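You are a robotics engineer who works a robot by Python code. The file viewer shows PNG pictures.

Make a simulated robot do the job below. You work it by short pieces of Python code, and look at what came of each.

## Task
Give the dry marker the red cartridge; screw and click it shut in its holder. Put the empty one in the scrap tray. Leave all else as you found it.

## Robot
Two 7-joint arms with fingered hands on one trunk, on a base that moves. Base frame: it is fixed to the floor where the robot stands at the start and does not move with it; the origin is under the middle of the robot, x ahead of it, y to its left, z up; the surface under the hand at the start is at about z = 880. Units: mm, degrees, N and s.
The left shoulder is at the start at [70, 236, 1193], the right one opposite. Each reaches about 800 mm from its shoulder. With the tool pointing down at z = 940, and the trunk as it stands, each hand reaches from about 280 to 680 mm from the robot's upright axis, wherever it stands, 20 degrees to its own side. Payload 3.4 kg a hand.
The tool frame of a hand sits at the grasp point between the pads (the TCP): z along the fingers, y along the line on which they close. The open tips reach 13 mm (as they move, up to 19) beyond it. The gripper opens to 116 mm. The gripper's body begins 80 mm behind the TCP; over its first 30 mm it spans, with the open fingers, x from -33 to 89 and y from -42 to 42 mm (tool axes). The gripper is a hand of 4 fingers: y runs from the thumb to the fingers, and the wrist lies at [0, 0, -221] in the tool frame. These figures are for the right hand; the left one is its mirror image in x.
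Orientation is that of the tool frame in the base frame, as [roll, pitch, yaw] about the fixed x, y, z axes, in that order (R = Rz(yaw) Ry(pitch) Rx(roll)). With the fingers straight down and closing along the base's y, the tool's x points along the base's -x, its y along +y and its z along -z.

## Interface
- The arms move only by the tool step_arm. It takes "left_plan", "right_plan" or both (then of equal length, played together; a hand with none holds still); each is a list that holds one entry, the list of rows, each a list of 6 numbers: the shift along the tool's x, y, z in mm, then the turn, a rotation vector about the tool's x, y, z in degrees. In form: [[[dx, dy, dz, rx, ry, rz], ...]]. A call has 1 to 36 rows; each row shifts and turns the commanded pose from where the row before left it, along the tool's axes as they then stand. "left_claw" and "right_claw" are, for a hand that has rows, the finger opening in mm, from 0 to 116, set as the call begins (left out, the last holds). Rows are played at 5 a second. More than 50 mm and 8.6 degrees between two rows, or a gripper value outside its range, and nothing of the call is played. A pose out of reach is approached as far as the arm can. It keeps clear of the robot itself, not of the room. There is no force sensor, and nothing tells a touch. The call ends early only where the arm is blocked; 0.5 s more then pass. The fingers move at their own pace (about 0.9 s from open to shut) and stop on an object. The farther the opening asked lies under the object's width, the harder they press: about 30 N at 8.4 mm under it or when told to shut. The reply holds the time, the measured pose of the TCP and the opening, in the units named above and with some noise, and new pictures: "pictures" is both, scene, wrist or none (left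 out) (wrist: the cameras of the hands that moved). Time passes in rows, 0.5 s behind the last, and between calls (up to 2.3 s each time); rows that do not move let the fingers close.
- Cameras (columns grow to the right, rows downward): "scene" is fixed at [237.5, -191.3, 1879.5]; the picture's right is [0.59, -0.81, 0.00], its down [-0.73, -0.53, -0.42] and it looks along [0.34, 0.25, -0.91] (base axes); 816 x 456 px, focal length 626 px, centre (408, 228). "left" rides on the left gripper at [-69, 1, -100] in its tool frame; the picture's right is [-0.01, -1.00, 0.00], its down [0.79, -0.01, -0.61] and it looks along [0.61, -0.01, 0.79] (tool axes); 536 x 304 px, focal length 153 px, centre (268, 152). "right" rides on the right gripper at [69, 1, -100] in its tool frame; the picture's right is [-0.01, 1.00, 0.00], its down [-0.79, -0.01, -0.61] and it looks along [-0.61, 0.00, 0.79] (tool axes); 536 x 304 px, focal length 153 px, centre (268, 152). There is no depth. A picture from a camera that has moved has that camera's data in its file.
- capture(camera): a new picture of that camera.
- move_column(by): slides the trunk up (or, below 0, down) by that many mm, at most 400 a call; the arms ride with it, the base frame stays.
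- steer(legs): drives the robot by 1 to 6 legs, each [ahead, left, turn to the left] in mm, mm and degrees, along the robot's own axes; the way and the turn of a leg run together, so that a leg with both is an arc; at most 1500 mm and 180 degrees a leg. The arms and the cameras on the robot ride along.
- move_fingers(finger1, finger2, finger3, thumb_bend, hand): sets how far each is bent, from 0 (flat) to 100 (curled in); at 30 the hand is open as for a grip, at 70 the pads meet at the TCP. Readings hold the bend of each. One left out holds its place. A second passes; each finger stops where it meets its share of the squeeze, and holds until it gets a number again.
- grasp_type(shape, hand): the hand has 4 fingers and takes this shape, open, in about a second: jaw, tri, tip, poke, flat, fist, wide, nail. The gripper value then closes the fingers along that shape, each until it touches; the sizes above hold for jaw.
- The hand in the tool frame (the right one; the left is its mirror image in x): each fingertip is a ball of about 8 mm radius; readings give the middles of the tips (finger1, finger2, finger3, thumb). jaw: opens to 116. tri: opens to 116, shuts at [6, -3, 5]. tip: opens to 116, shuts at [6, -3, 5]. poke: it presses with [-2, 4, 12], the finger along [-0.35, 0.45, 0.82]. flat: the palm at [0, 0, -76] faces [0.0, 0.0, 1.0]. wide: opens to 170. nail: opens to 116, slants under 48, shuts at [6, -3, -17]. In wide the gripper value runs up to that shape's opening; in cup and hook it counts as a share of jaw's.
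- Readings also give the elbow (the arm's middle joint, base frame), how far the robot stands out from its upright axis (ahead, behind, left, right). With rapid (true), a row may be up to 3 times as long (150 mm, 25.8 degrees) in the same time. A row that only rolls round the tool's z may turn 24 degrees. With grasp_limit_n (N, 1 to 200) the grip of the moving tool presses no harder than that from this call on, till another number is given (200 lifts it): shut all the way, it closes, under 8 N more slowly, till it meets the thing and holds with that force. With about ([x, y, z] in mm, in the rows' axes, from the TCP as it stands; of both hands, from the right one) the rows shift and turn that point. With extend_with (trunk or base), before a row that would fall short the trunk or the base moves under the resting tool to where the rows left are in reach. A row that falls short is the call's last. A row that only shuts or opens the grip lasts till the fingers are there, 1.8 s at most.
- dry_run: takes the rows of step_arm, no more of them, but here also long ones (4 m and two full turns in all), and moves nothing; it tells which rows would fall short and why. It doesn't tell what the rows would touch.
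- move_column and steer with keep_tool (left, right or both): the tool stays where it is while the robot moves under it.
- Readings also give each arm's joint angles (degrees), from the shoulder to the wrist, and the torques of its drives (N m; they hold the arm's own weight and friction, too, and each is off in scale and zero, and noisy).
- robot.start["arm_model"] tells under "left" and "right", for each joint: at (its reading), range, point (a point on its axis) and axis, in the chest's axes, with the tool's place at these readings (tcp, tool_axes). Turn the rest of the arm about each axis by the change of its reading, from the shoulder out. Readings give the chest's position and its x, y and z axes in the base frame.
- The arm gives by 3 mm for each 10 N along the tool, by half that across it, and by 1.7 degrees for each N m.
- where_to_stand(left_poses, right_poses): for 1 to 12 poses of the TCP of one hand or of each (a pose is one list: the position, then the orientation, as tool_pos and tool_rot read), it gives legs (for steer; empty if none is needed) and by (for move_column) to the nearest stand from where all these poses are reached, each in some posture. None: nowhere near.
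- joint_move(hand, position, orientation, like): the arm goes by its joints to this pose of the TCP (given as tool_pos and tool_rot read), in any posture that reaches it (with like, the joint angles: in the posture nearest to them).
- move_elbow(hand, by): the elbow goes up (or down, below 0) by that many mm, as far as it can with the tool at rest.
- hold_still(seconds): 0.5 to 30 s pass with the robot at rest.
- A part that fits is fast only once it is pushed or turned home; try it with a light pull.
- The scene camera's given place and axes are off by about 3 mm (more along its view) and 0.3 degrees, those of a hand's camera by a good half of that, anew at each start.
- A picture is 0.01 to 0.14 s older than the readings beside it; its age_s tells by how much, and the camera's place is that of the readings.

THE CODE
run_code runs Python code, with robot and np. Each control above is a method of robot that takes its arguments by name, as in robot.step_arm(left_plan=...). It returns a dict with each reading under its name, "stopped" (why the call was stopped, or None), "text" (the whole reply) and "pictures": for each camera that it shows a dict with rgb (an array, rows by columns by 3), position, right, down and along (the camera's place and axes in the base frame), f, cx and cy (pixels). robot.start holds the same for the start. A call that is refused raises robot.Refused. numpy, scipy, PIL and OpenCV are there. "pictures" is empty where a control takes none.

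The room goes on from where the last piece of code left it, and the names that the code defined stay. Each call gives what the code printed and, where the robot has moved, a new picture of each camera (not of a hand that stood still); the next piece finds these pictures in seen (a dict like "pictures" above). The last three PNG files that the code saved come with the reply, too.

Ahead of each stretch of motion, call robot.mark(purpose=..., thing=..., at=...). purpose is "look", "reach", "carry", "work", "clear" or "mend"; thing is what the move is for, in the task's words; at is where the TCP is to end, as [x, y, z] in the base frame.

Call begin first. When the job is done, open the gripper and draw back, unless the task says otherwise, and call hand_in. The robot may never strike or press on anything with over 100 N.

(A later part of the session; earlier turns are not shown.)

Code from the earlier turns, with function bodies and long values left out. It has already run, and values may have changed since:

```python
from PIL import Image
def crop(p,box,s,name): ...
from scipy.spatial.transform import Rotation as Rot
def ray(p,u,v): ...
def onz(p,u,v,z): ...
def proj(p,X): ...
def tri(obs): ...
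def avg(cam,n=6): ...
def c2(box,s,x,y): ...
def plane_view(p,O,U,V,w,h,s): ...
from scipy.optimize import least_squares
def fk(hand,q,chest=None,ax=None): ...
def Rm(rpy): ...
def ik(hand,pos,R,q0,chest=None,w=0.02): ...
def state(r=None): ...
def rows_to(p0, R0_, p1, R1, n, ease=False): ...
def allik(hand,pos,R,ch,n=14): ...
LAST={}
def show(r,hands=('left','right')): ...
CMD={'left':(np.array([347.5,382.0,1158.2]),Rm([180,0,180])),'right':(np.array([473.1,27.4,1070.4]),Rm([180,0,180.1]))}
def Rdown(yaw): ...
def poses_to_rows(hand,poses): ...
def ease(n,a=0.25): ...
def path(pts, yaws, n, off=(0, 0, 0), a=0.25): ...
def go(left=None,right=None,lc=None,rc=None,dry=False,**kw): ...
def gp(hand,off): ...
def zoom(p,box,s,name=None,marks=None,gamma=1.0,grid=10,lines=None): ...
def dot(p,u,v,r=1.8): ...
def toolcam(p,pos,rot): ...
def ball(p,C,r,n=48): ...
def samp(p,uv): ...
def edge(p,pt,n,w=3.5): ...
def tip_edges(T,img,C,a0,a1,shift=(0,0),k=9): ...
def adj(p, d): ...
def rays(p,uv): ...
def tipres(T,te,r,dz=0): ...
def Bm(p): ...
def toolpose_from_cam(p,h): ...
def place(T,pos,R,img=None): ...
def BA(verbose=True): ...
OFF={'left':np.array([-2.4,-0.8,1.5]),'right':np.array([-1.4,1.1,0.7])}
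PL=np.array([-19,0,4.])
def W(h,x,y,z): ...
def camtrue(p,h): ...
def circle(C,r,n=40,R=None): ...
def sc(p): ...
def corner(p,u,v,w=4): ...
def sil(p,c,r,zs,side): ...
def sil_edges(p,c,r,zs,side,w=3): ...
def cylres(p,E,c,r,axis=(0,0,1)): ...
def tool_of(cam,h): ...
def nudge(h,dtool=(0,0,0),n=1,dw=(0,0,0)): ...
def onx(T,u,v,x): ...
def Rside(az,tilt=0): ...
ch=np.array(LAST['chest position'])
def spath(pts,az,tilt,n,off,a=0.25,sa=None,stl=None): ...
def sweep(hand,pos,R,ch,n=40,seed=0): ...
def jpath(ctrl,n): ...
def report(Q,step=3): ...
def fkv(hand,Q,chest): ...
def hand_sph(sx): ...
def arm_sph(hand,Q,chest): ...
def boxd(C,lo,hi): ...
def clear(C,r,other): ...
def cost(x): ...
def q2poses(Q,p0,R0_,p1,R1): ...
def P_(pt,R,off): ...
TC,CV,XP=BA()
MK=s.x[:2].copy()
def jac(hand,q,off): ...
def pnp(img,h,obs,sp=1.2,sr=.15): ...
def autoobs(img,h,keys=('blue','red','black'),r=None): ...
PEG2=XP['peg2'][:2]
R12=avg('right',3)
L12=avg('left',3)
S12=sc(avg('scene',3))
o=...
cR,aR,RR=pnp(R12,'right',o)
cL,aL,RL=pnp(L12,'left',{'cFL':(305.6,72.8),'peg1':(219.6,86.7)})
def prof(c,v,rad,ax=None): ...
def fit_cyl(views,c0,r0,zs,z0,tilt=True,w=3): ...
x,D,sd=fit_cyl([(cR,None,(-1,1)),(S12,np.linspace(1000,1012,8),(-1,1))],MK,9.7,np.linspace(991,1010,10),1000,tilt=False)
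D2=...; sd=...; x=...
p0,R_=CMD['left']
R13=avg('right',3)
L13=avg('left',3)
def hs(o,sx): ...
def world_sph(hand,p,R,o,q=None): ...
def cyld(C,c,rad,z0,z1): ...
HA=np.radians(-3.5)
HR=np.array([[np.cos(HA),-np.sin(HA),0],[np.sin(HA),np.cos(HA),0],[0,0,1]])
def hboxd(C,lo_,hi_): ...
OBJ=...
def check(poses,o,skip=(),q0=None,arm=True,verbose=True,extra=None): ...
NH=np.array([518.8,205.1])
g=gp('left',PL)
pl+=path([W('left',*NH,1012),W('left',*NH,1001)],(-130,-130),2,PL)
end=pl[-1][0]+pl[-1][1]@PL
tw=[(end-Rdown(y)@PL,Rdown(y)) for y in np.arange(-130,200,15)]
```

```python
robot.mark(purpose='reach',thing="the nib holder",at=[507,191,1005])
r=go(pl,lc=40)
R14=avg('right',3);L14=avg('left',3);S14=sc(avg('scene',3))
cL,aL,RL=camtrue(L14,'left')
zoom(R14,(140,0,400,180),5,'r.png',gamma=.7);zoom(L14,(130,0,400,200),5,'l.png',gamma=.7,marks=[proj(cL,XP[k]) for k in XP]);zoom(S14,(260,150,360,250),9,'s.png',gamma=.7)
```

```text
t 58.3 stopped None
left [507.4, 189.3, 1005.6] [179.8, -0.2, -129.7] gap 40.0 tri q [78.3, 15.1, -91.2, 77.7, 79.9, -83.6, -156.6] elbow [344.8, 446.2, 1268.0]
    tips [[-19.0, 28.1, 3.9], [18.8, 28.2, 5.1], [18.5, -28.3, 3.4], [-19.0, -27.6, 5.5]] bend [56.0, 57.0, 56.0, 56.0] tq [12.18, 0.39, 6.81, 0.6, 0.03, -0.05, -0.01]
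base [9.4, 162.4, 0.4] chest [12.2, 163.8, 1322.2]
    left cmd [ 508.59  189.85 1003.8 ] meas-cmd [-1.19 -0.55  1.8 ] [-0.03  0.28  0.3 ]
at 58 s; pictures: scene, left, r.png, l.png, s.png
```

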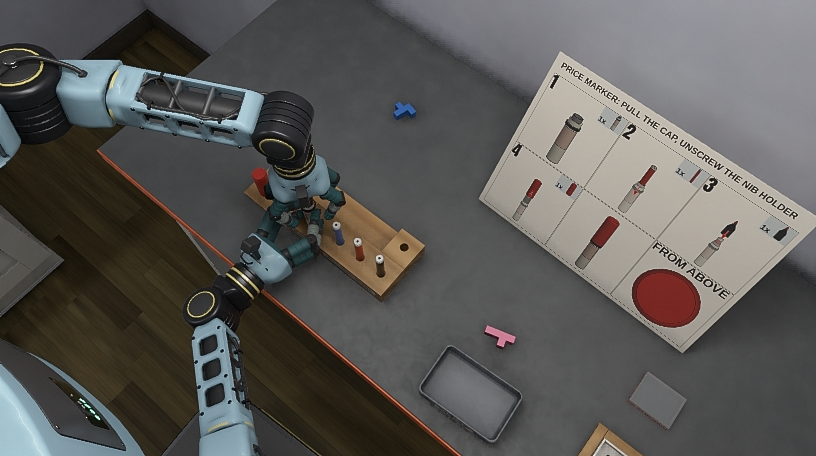

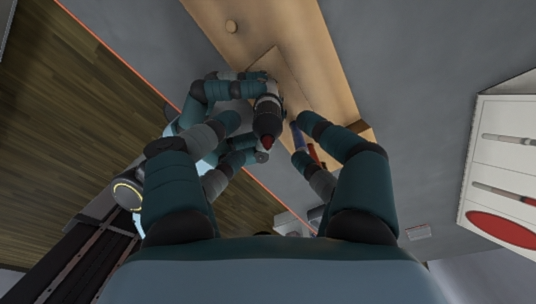

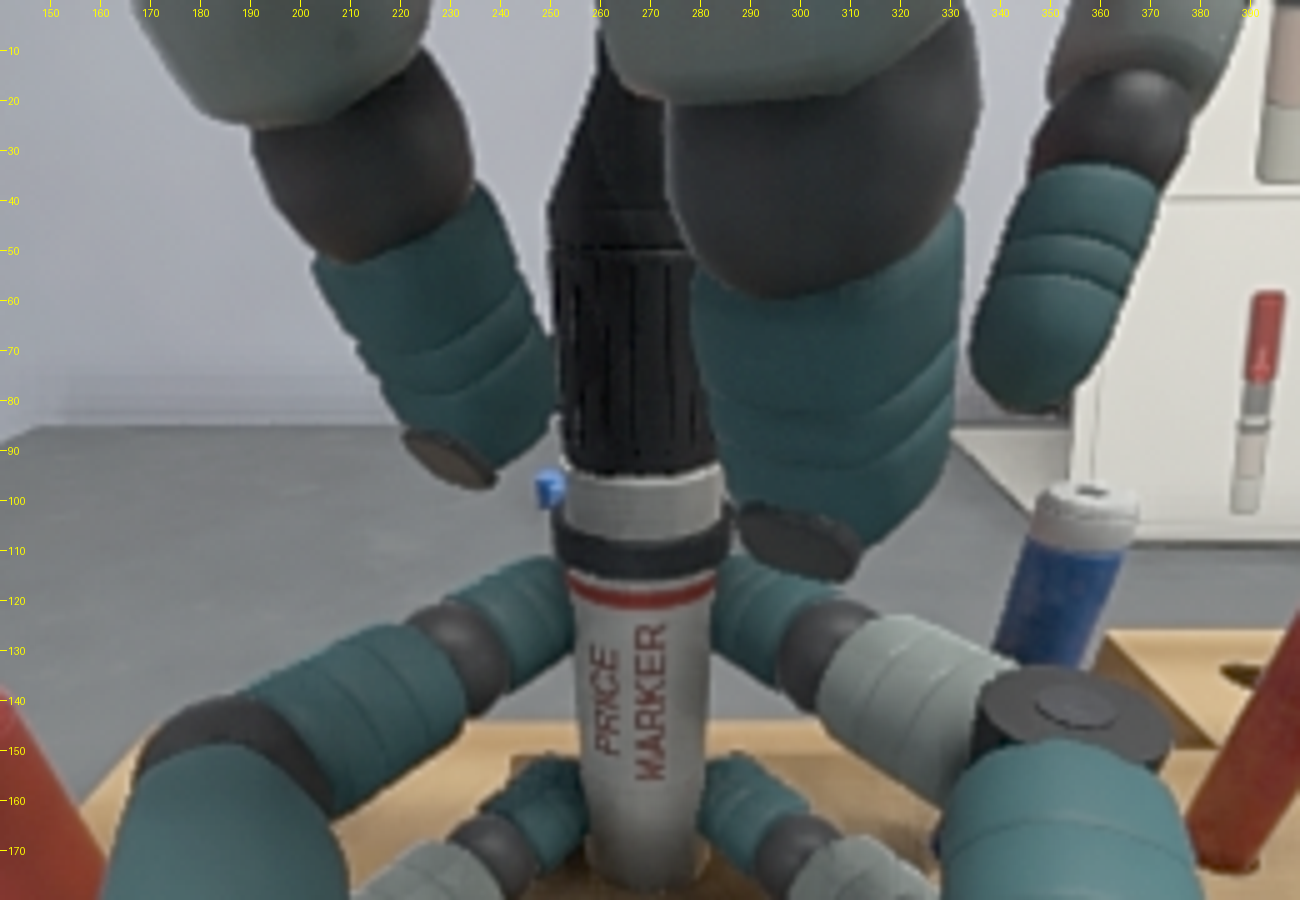

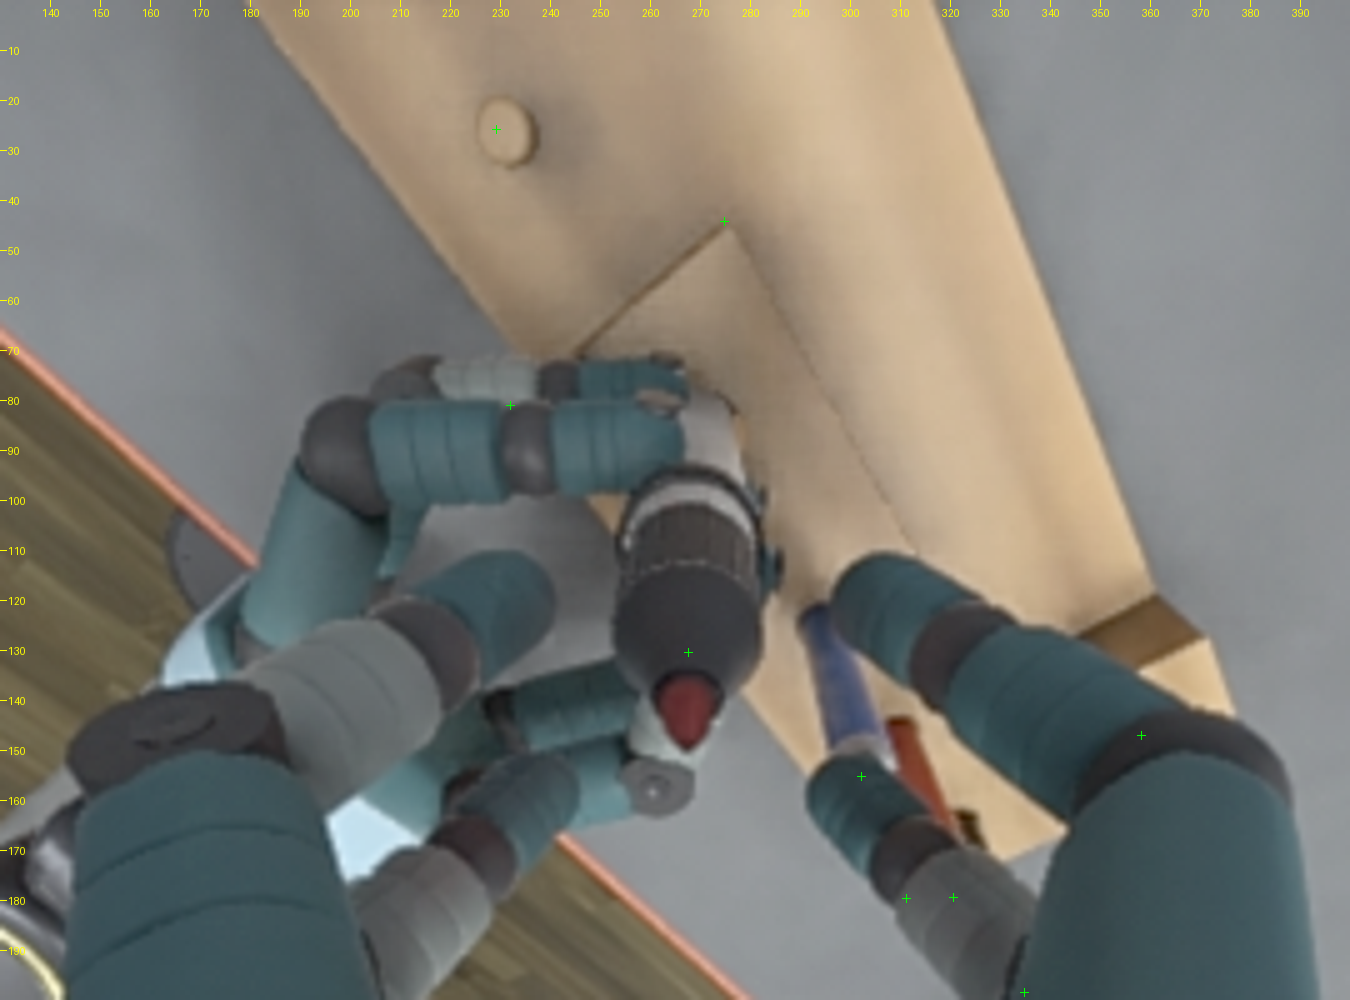

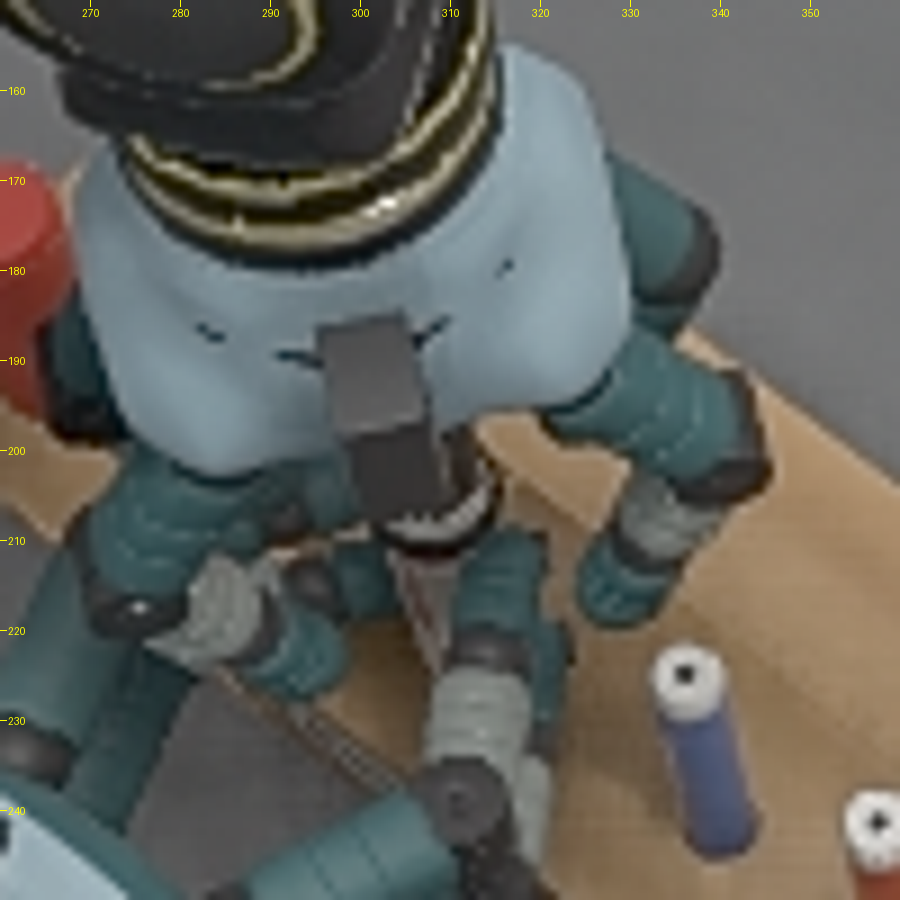

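```python
def withimg(T,img): q=dict(T);q['rgb']=img['rgb'];return q
TL=withimg(TC['left'],L14)
zt=1005.2
for n,v,z,rad in(('ring top outer',93.0,980.1,12.2),('neck top',100.8,987.6,10.4),('rib top',112.3,1010.1,10.3)):
    e,_=edge(TL,(267.5,v),(0,1),1.5);P3=onz(TL,*e,zt-z);print(n,e,P3,'axis x',P3[0]+rad)
for v in(118,122,126):
    a_,_=edge(TL,(253.5,v),(1,0),3);b_,_=edge(TL,(281.7,v),(1,0),3);m=(a_+b_)/2;print(v,a_,b_,onx(TL,*m,-19))
print('nib tip',onx(TL,267.3,150,-19))
zoom(TL,(235,80,305,160),12,'l.png',gamma=.55,lines=[proj(TL,circle([-19,1.5,zt-z],rad,60)) for z,rad in((980.1,12.2),(987.6,10.4),(1010.1,10.3),(1026.7,4))])
```

```text
ring top outer [267.5   92.57] [-32.83   1.26  25.1 ] axis x -20.630255906481455
neck top [267.5  100.29] [-29.25   1.21  17.6 ] axis x -18.84916220374405
rib top [267.5 111.9] [-29.3    1.15  -4.9 ] axis x -19.003737892588024
118 [253.19 118.  ] [282.1 118. ] [-19.     0.98   8.12]
122 [253.05 122.  ] [282.76 122.  ] [-19.     0.77   1.39]
126 [252.49 126.  ] [282.8 126. ] [-19.     0.95  -4.75]
nib tip [-19.     1.09 -32.62]
at 58 s; pictures: l.png
```

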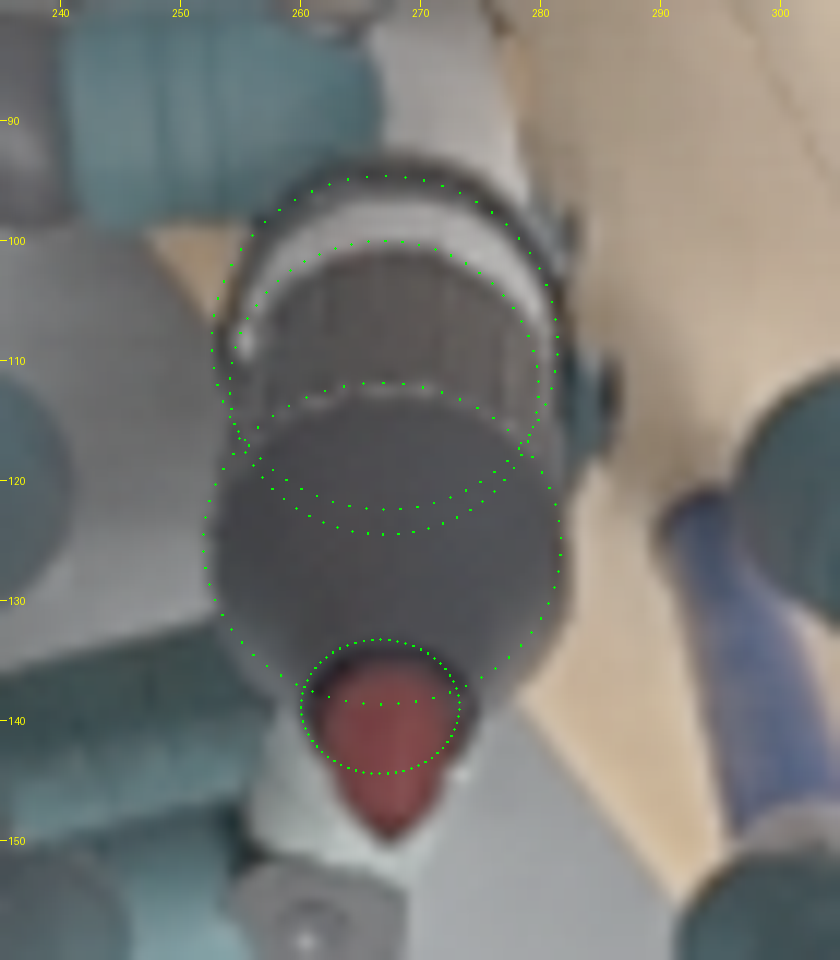

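```python
pl=nudge('left',(0,0.7,0));pl+=[pl[-1]]*5
r=go(pl,lc=0)
L15=avg('left',2);R15=avg('right',2)
def lat(img,vs=(118,122,126),u0=(253.5,282)):
    T=withimg(TC['left'],img);o=[]
    for v in vs:
        a_,_=edge(T,(u0[0],v),(1,0),3);b_,_=edge(T,(u0[1],v),(1,0),3);o.append(onx(T,*((a_+b_)/2),-19)[1])
    return np.round(o,2)
print('lat',lat(L15,(108,130,132),(255,281)))
def turn(dyaw,dz,n,axis,a=.15):
    p0,R0_=CMD['left'];c=p0+R0_@axis;out=[]
    for s in ease(n,a):
        R=Rot.from_euler('z',dyaw*s,degrees=True).as_matrix()@R0_;out.append((c+[0,0,dz*s]-R@axis,R))
    return out
AX=np.array([-19,0.1,4.])
robot.mark(purpose='work',thing="unscrew the nib holder",at=[502,200,1008])
r=go(turn(87,0.6,12,AX));show(r,['right'])
R16=avg('right',3);L16=avg('left',3)
A=zoom(R15,(200,0,340,170),5,gamma=.6);B=zoom(R16,(200,0,340,170),5,gamma=.6);im=Image.new('RGB',(1400,850));im.paste(A,(0,0));im.paste(B,(700,0));im.save('r.png')
A=zoom(L15,(235,80,305,160),10,gamma=.5);B=zoom(L16,(235,80,305,160),10,gamma=.5);im=Image.new('RGB',(1400,800));im.paste(A,(0,0));im.paste(B,(700,0));im.save('l.png')
```

```text
t 61.0 stopped None
left [507.3, 189.4, 1003.0] [179.8, -0.1, -129.7] gap 10.2 tri q [78.2, 15.2, -91.2, 77.8, 79.8, -83.5, -156.6] elbow [344.8, 446.2, 1268.0]
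    tips [[-19.2, 20.6, 5.0], [19.4, 5.4, 5.4], [19.3, -8.8, 4.7], [-17.6, -17.0, 5.4]] bend [62.0, 71.0, 69.0, 64.0] tq [12.28, 0.53, 6.5, 0.51, 0.1, -0.19, -0.02]
base [9.4, 162.4, 0.4] chest [12.2, 163.9, 1322.2]
    left cmd [ 508.05  190.3  1003.8 ] meas-cmd [-0.75 -0.9  -0.8 ] [0.05 0.22 0.3 ]
lat [-0.03  0.95  0.96]
t 64.3 stopped None
left [532.4, 190.8, 1004.5] [179.8, -0.2, -42.5] gap 10.9 tri q [76.9, 12.3, -87.7, 69.7, 78.3, -84.9, -75.1] elbow [344.9, 431.3, 1260.8]
    tips [[-19.1, 16.1, 3.8], [19.1, 3.0, 4.2], [18.7, -5.6, 4.1], [-19.2, -13.2, 3.7]] bend [65.0, 72.0, 71.0, 65.0] tq [13.22, -2.03, 7.34, 1.44, 0.63, 0.05, 0.04]
base [9.4, 162.4, 0.4] chest [12.7, 165.0, 1319.5]
    left cmd [ 534.15  192.03 1004.4 ] meas-cmd [-1.75 -1.23  0.1 ] [-0.28 -0.01  0.5 ]
t 64.3 stopped None
right [515.4, 203.9, 946.4] [-54.6, -89.9, -128.7] gap 18.6 wide q [6.2, -6.9, -54.1, 65.7, 81.4, 58.9, 17.9] elbow [122.4, -13.1, 1053.3]
    tips [[19.4, 14.1, 4.4], [-19.0, 13.8, 4.0], [-18.4, -15.1, 4.4], [18.3, -14.6, 2.8]] bend [66.0, 66.0, 65.0, 64.0] tq [3.68, -6.9, -1.26, 3.65, -0.29, -0.66, -0.15]
base [9.4, 162.4, 0.4] chest [12.7, 165.0, 1319.5]
at 64 s; pictures: scene, right, left, r.png, l.png
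```

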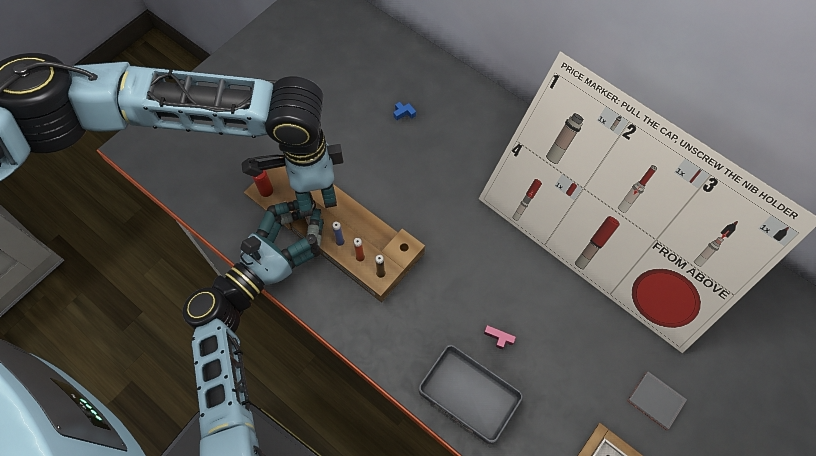

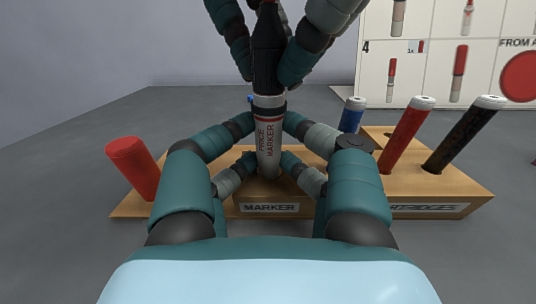

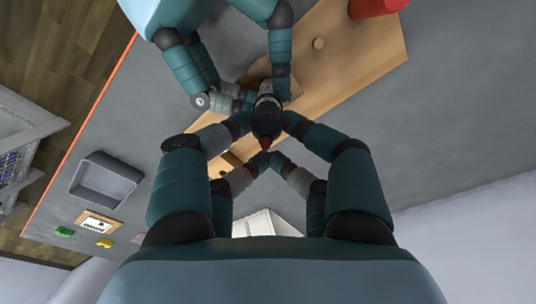

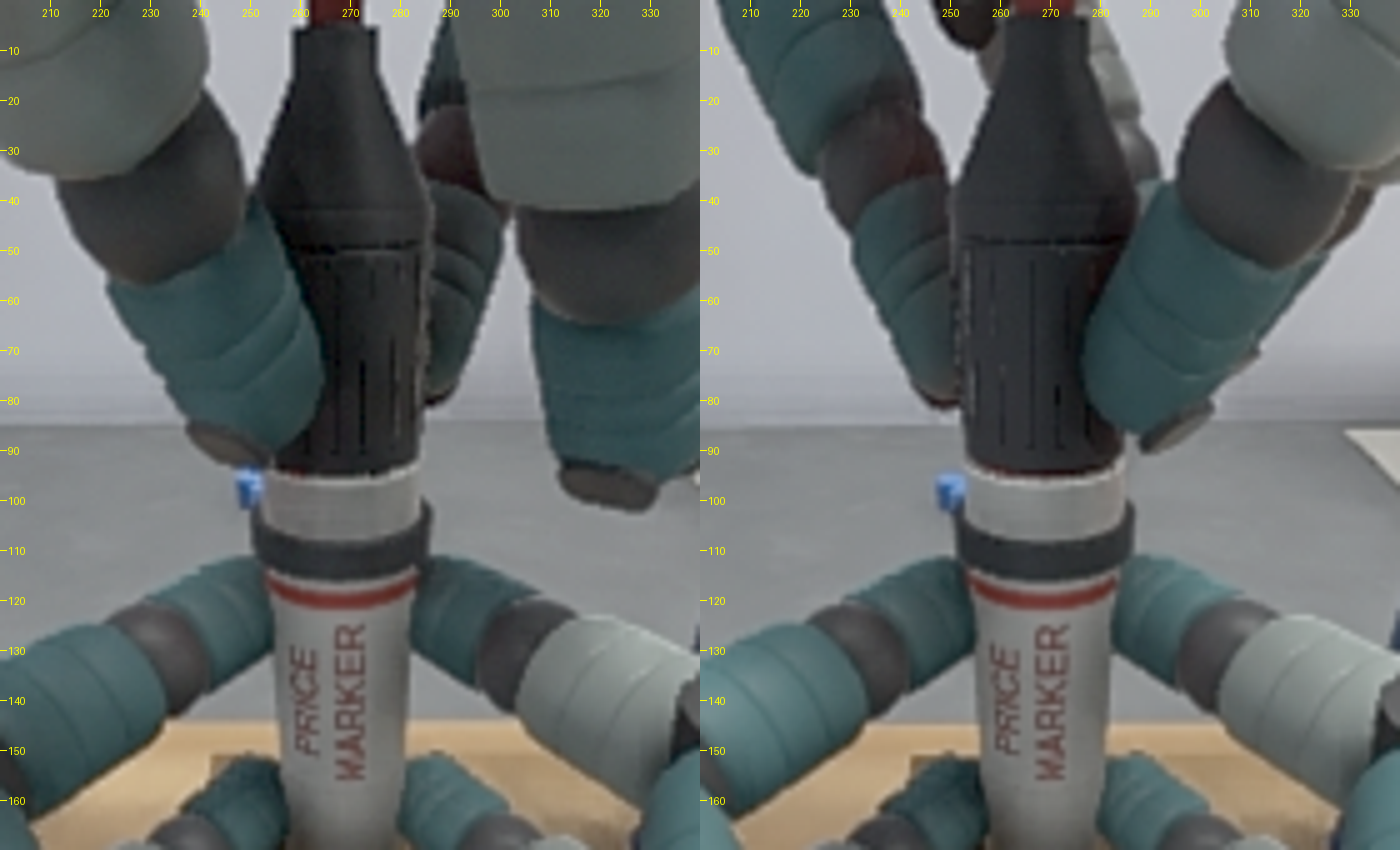

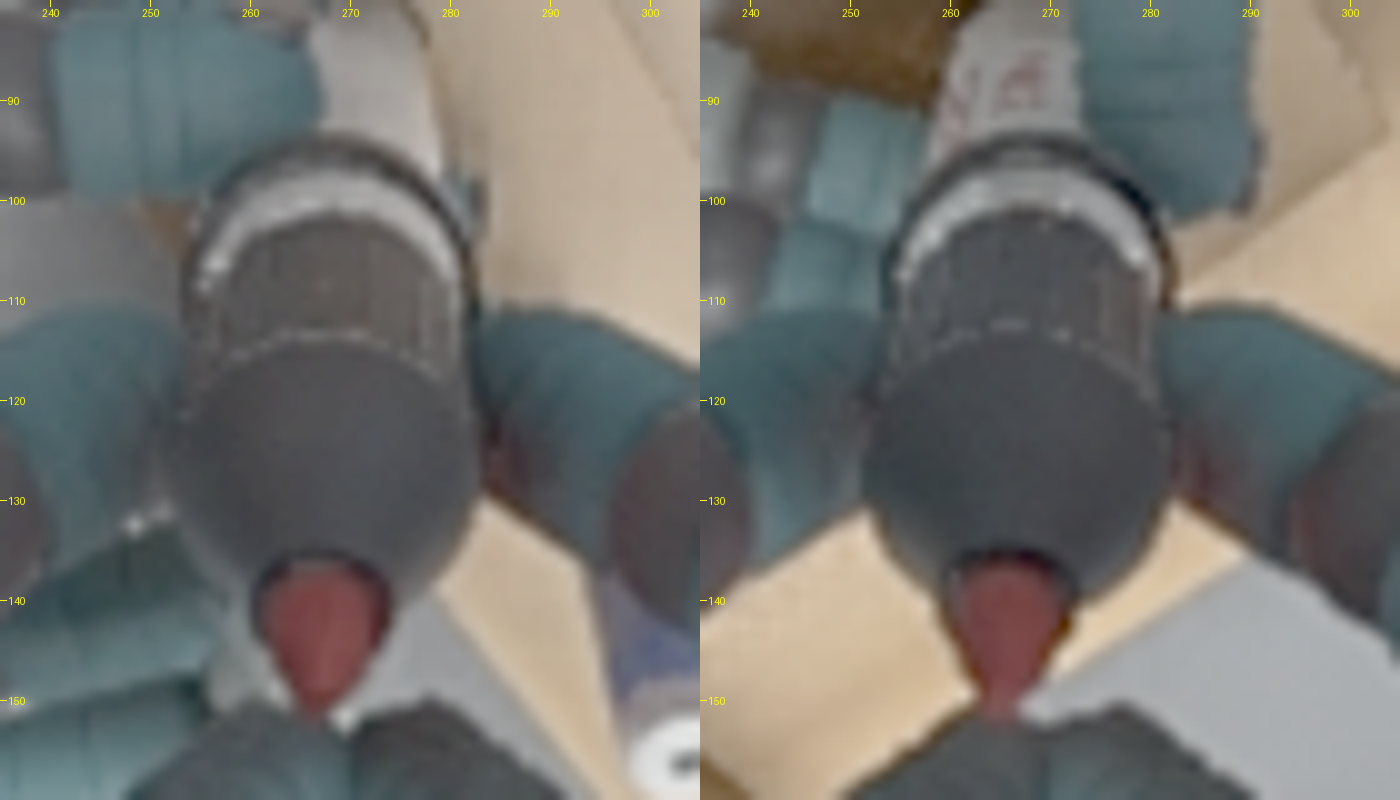

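```python
AX=np.array([-19,1.3,4.]);NHC=np.array([520.1,204.9])   # nib axis in the left hand's commanded frame
def yawof(R): return np.degrees(np.arctan2(R[1,0],R[0,0]))
def turn2(dyaw,dz,n,axis,cxy,a=.12):
    p0,R0_=CMD['left'];c=p0+R0_@axis;out=[];e=np.r_[np.array(cxy)-c[:2],0]
    for s in ease(n,a):
        R=Rot.from_euler('z',dyaw*s,degrees=True).as_matrix()@R0_;out.append((c+[0,0,dz*s]+e*min(1,s*6)-R@axis,R))
    return out
pl=turn2(238,1.8,31,AX,NHC);go(pl,dry=True)
r=go(pl);show(r,['right'])
R17=avg('right',3);L17=avg('left',3)
def pair(a,b,box,s,name,g=.6):
    A=zoom(a,box,s,gamma=g);B=zoom(b,box,s,gamma=g);im=Image.new('RGB',(A.width*2,A.height));im.paste(A,(0,0));im.paste(B,(A.width,0));im.save(name)
pair(R16,R17,(200,0,340,170),5,'r.png');pair(L16,L17,(235,80,305,160),10,'l.png',.5)
```

```text
left_plan 31 max step 3.0 8.4
every row is in reach
left fingertips at the last pose, as now bent (base frame): [[515.0, 219.0, 1004.0], [481.0, 196.0, 1004.0], [484.0, 188.0, 1004.0], [522.0, 191.0, 1005.0]]
t 71.3 stopped None
left [501.8, 198.9, 1006.7] [179.9, -0.2, -164.7] gap 10.7 tri q [63.1, 15.1, -70.2, 81.3, 62.4, -97.2, 165.1] elbow [323.4, 447.0, 1208.5]
    tips [[-19.1, 16.1, 3.8], [19.1, 3.0, 4.2], [18.7, -5.6, 4.1], [-18.2, -14.5, 2.9]] bend [65.0, 72.0, 71.0, 65.0] tq [15.31, -2.34, 7.96, 3.05, 0.05, 0.15, -0.03]
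base [9.4, 162.4, 0.4] chest [12.5, 165.1, 1319.7]
    left cmd [ 502.08  198.73 1006.2 ] meas-cmd [-0.28  0.17  0.5 ] [0.04 0.22 0.3 ]
t 71.3 stopped None
right [515.7, 204.6, 948.6] [80.9, -89.9, 95.8] gap 18.7 wide q [6.2, -7.0, -54.0, 65.8, 81.5, 58.8, 17.6] elbow [122.4, -13.1, 1053.3]
    tips [[19.4, 14.1, 4.4], [-19.0, 13.8, 4.0], [-18.4, -15.1, 4.4], [18.3, -14.6, 2.8]] bend [66.0, 66.0, 65.0, 64.0] tq [2.9, -6.36, -1.26, 2.52, 0.33, -0.66, -0.05]
base [9.4, 162.4, 0.4] chest [12.5, 165.1, 1319.7]
at 71 s; pictures: scene, right, left, r.png, l.png
```

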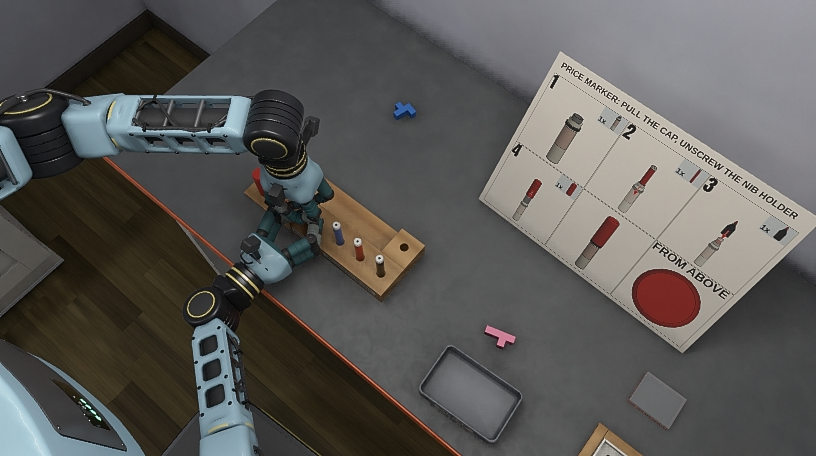

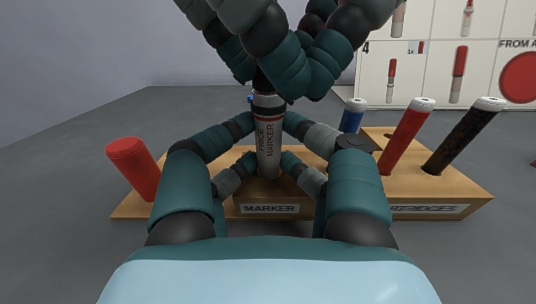

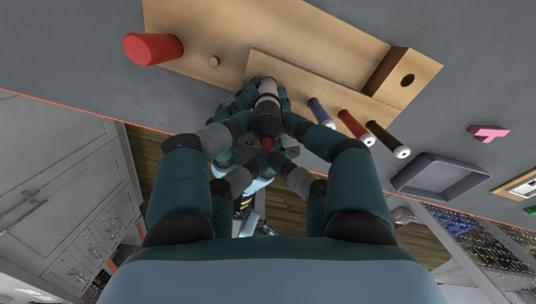

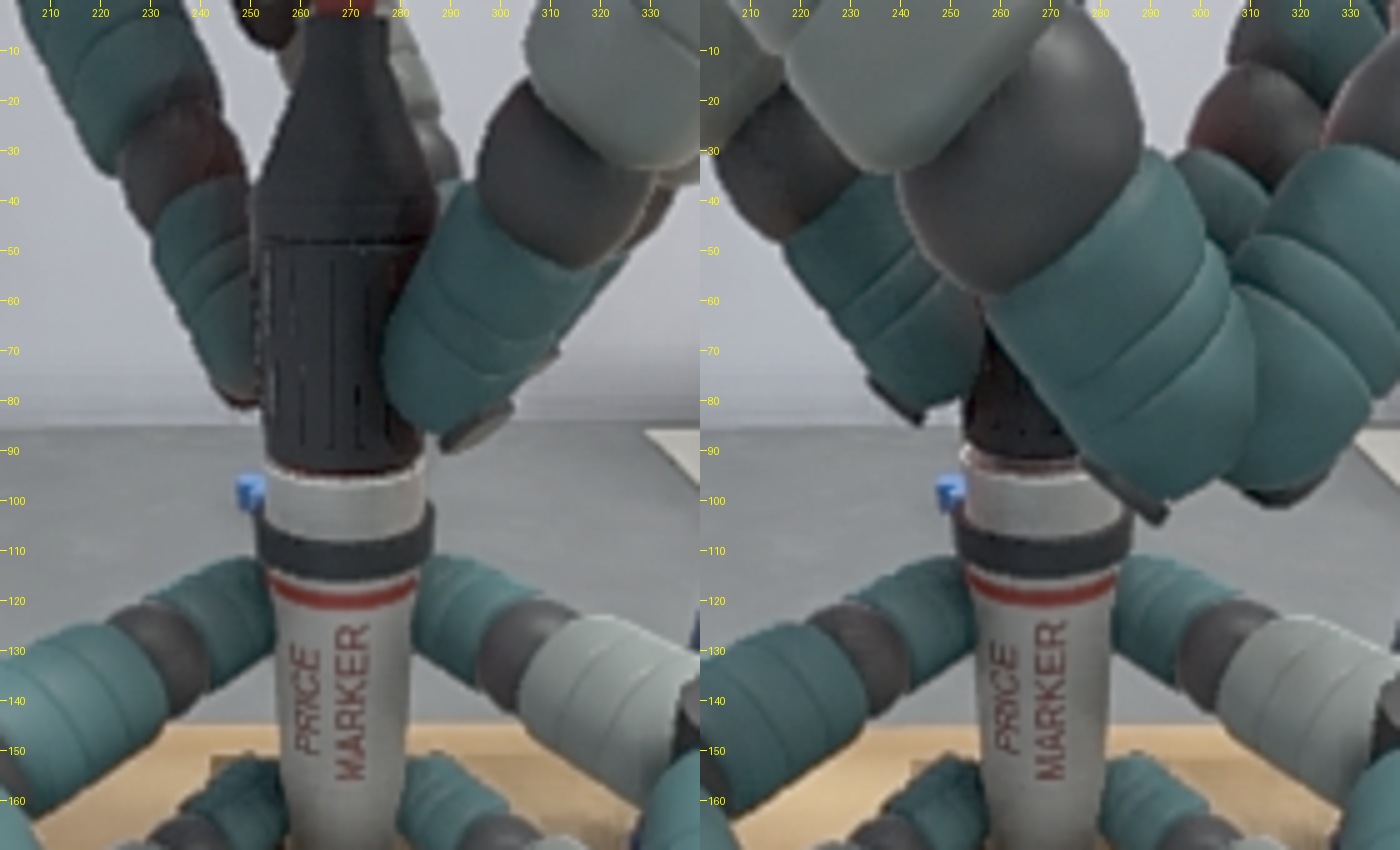

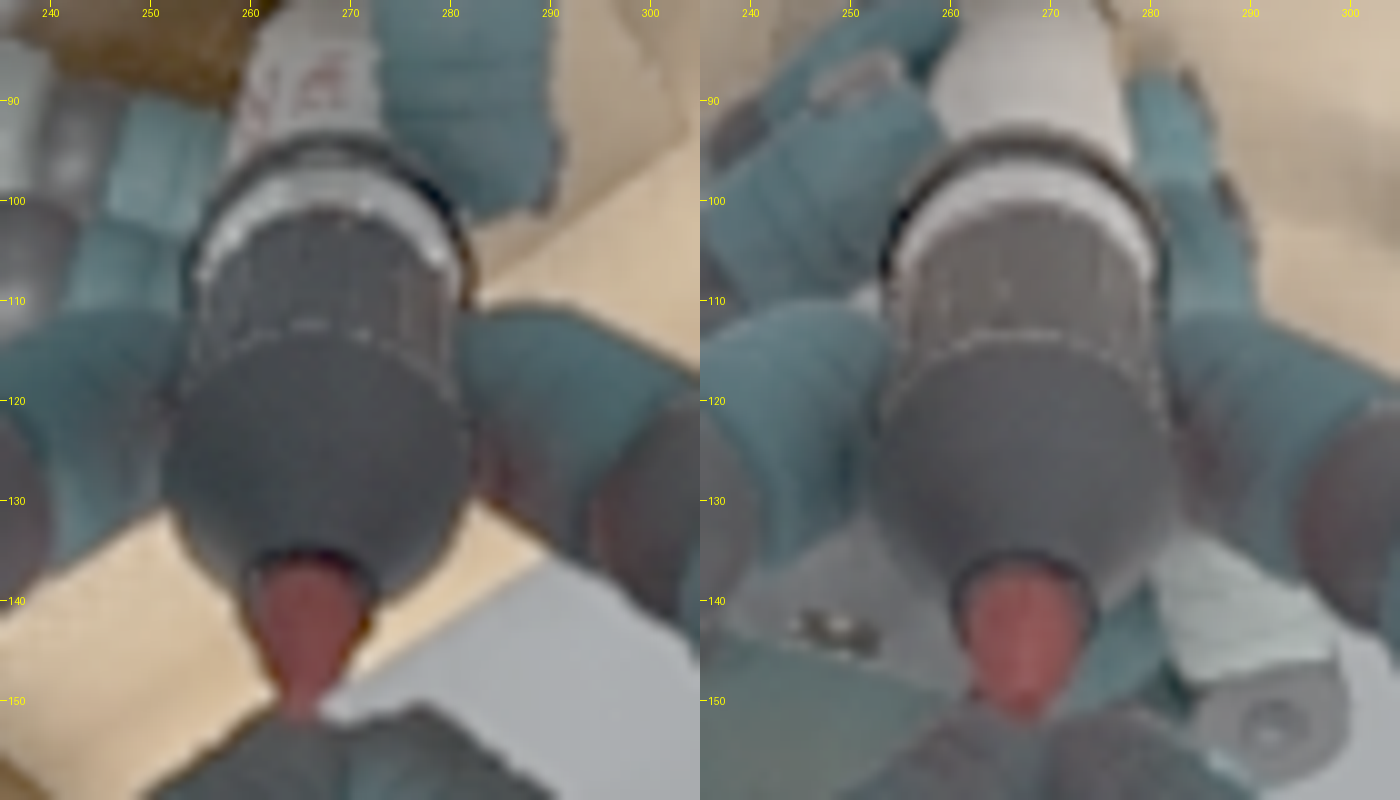

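```python
def spin(dyaw,n,axis,dz=0,lc=None,wait=0,a=.2,**kw):
    # roll of the left hand about a vertical axis that rides with the tool
    ss_=np.r_[0,ease(n,a)];rows=[[0.]*6]*wait+[[0.,0.,float(-dz*d),0.,0.,float(-dyaw*d)] for d in np.diff(ss_)]
    arg=dict(left_plan=[rows],about=[float(x) for x in axis],**kw)
    if lc is not None: arg['left_claw']=lc
    r=robot.step_arm(**arg)
    p0,R0_=CMD['left'];c=p0+R0_@axis;R=Rot.from_euler('z',dyaw,degrees=True).as_matrix()@R0_
    CMD['left']=(c+[0,0,dz]-R@axis,R);show(r,['left'])
    print('    cmd',CMD['left'][0],yawof(R).round(1),'meas-cmd',np.array(r['left_tool_pos'])-CMD['left'][0])
    if r['stopped']:print(r['text'])
    return r
r=go([CMD['left']],lc=36)
try:
    r=spin(-325,20,AX)
except robot.Refused as e:
    print('refused',e)
R18=avg('right',3);L18=avg('left',3)
pair(R14,R18,(200,0,340,170),5,'r.png');pair(L14,L18,(235,80,305,160),10,'l.png',.5)
```

```text
t 72.4 stopped None
left [501.6, 198.5, 1007.1] [179.8, 0.0, -164.8] gap 35.5 tri q [63.1, 15.2, -70.3, 81.7, 62.2, -97.2, 165.3] elbow [325.1, 448.4, 1204.4]
    tips [[-18.9, 27.1, 3.7], [19.3, 25.8, 5.1], [19.1, -24.9, 4.7], [-17.9, -25.8, 4.4]] bend [56.0, 58.0, 58.0, 58.0] tq [11.73, -0.3, 5.91, 2.16, 0.17, -0.13, -0.04]
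base [9.4, 162.4, 0.4] chest [12.6, 165.0, 1319.7]
    left cmd [ 502.08  198.73 1006.2 ] meas-cmd [-0.48 -0.23  0.9 ] [0.19 0.05 0.2 ]
refused row 2 steps farther than a row can; nothing moved
at 72 s; pictures: scene, right, left, r.png, l.png
```

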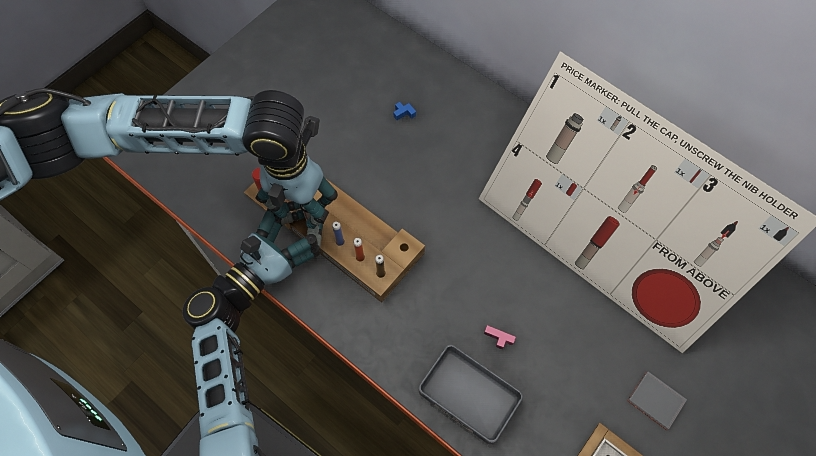

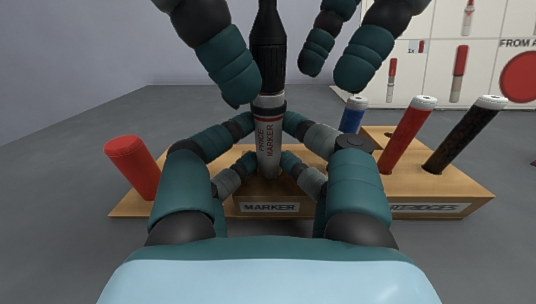

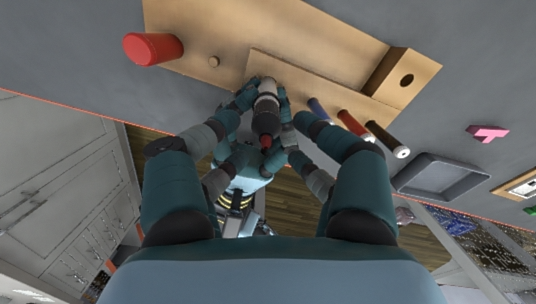

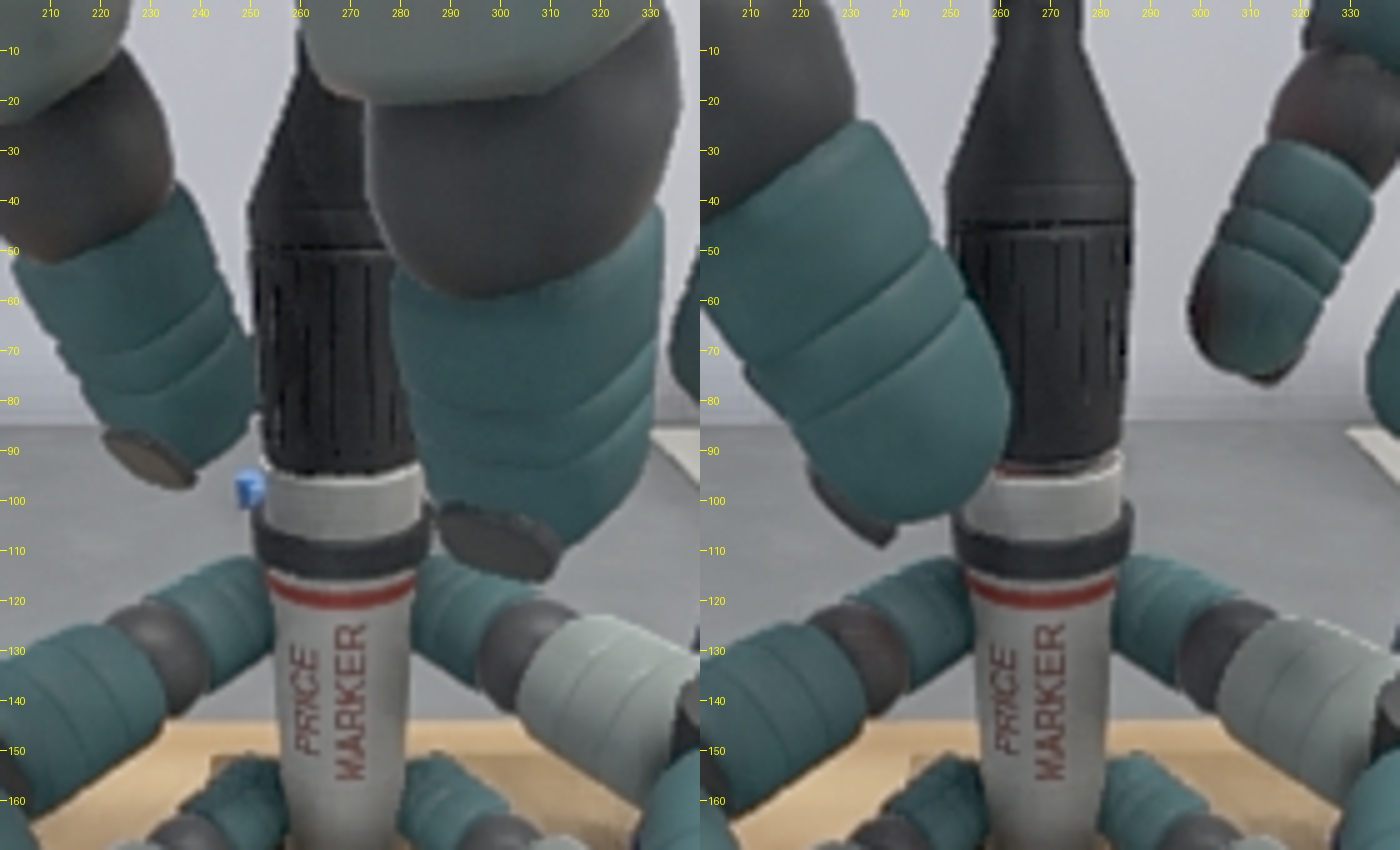

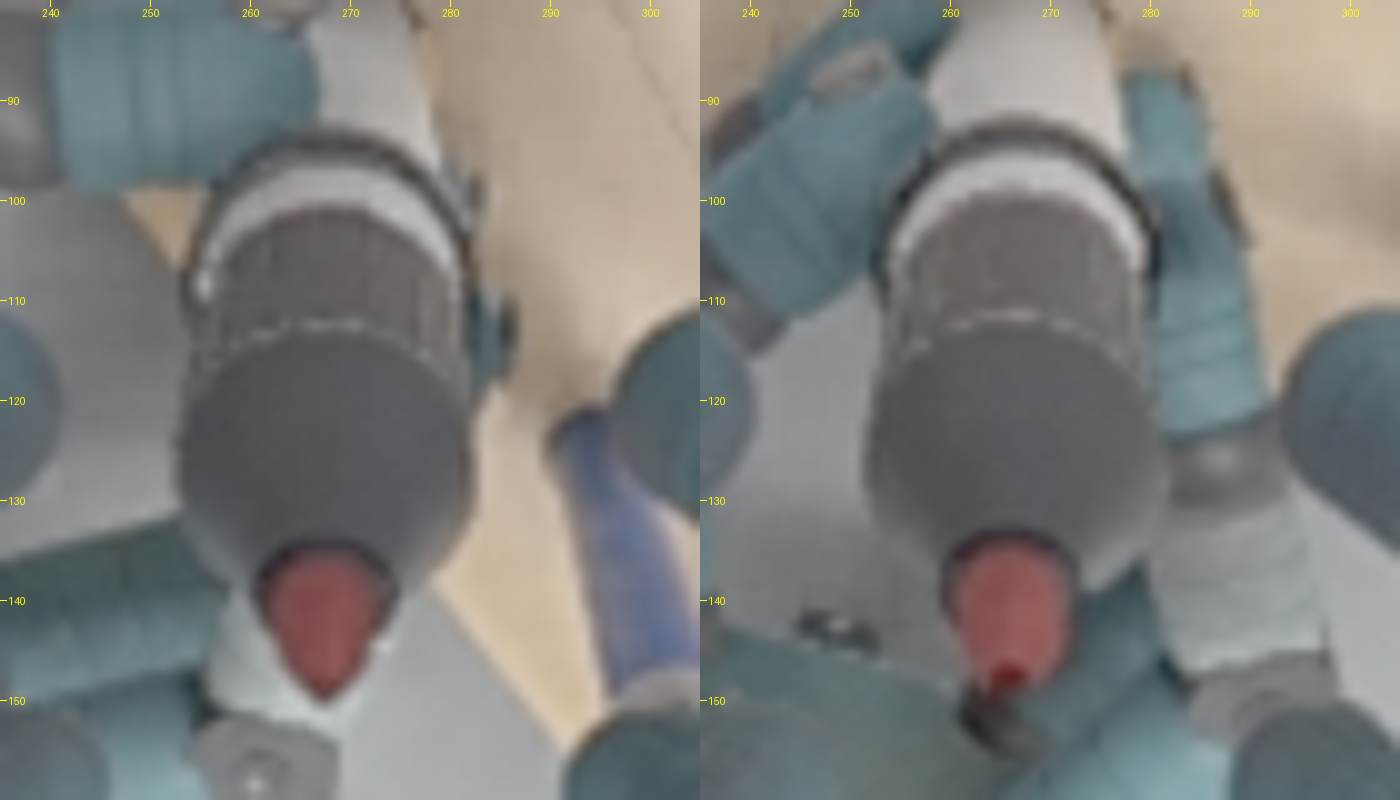

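```python
NHC=np.array([520.2,205.1]);AX=np.array([-19,0.8,4.])
pl=turn2(-327,0,27,AX,NHC,a=.15)
r=go(pl,rapid=True)
L19=avg('left',2);print('lat',lat(L19))
r=go([CMD['left']],lc=0);show(r,['right'])
R20=avg('right',3);L20=avg('left',3)
pair(R15,R20,(200,0,340,170),5,'r.png');pair(L19,L20,(235,80,305,160),10,'l.png',.5)
```

```text
t 78.4 stopped None
left [507.3, 190.0, 1008.5] [179.9, -0.3, -132.1] gap 35.3 tri q [78.9, 15.4, -91.2, 78.3, 80.4, -83.7, -158.8] elbow [340.8, 446.2, 1268.5]
    tips [[-19.3, 26.0, 4.0], [19.3, 25.8, 5.1], [19.1, -26.5, 4.1], [-17.8, -25.0, 4.0]] bend [57.0, 58.0, 58.0, 58.0] tq [13.02, 0.44, 7.06, 0.43, 0.17, -0.13, -0.08]
base [9.4, 162.4, 0.4] chest [12.3, 165.1, 1322.4]
    left cmd [ 508.08  190.44 1006.2 ] meas-cmd [-0.78 -0.44  2.3 ] [-0.16  0.28 -0.1 ]
lat [0.08 1.36 1.4 ]
t 80.1 stopped None
left [507.6, 190.2, 1008.6] [179.8, -0.1, -132.1] gap 9.7 tri q [78.9, 15.4, -91.2, 78.2, 80.4, -83.7, -158.7] elbow [340.8, 446.2, 1268.5]
    tips [[-19.3, 18.6, 3.5], [18.9, 6.0, 4.3], [19.3, -6.4, 4.1], [-18.1, -14.5, 3.8]] bend [63.0, 71.0, 71.0, 65.0] tq [12.48, -0.17, 6.75, 0.33, 0.11, -0.15, -0.05]
base [9.4, 162.4, 0.4] chest [12.3, 165.1, 1322.4]
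    left cmd [ 508.08  190.44 1006.2 ] meas-cmd [-0.48 -0.24  2.4 ] [ 0.06  0.22 -0.1 ]
t 80.1 stopped None
right [515.9, 205.2, 947.0] [110.5, -89.8, 66.2] gap 18.6 wide q [6.4, -7.1, -54.1, 65.0, 81.3, 58.9, 18.1] elbow [126.8, -14.8, 1057.0]
    tips [[19.4, 14.1, 4.4], [-19.0, 13.8, 4.0], [-18.4, -15.1, 4.4], [18.3, -14.6, 2.8]] bend [66.0, 66.0, 65.0, 64.0] tq [4.8, -6.34, -0.81, 3.89, -0.47, 0.32, -0.01]
base [9.4, 162.4, 0.4] chest [12.3, 165.1, 1322.4]
at 80 s; pictures: scene, right, left, r.png, l.png
```

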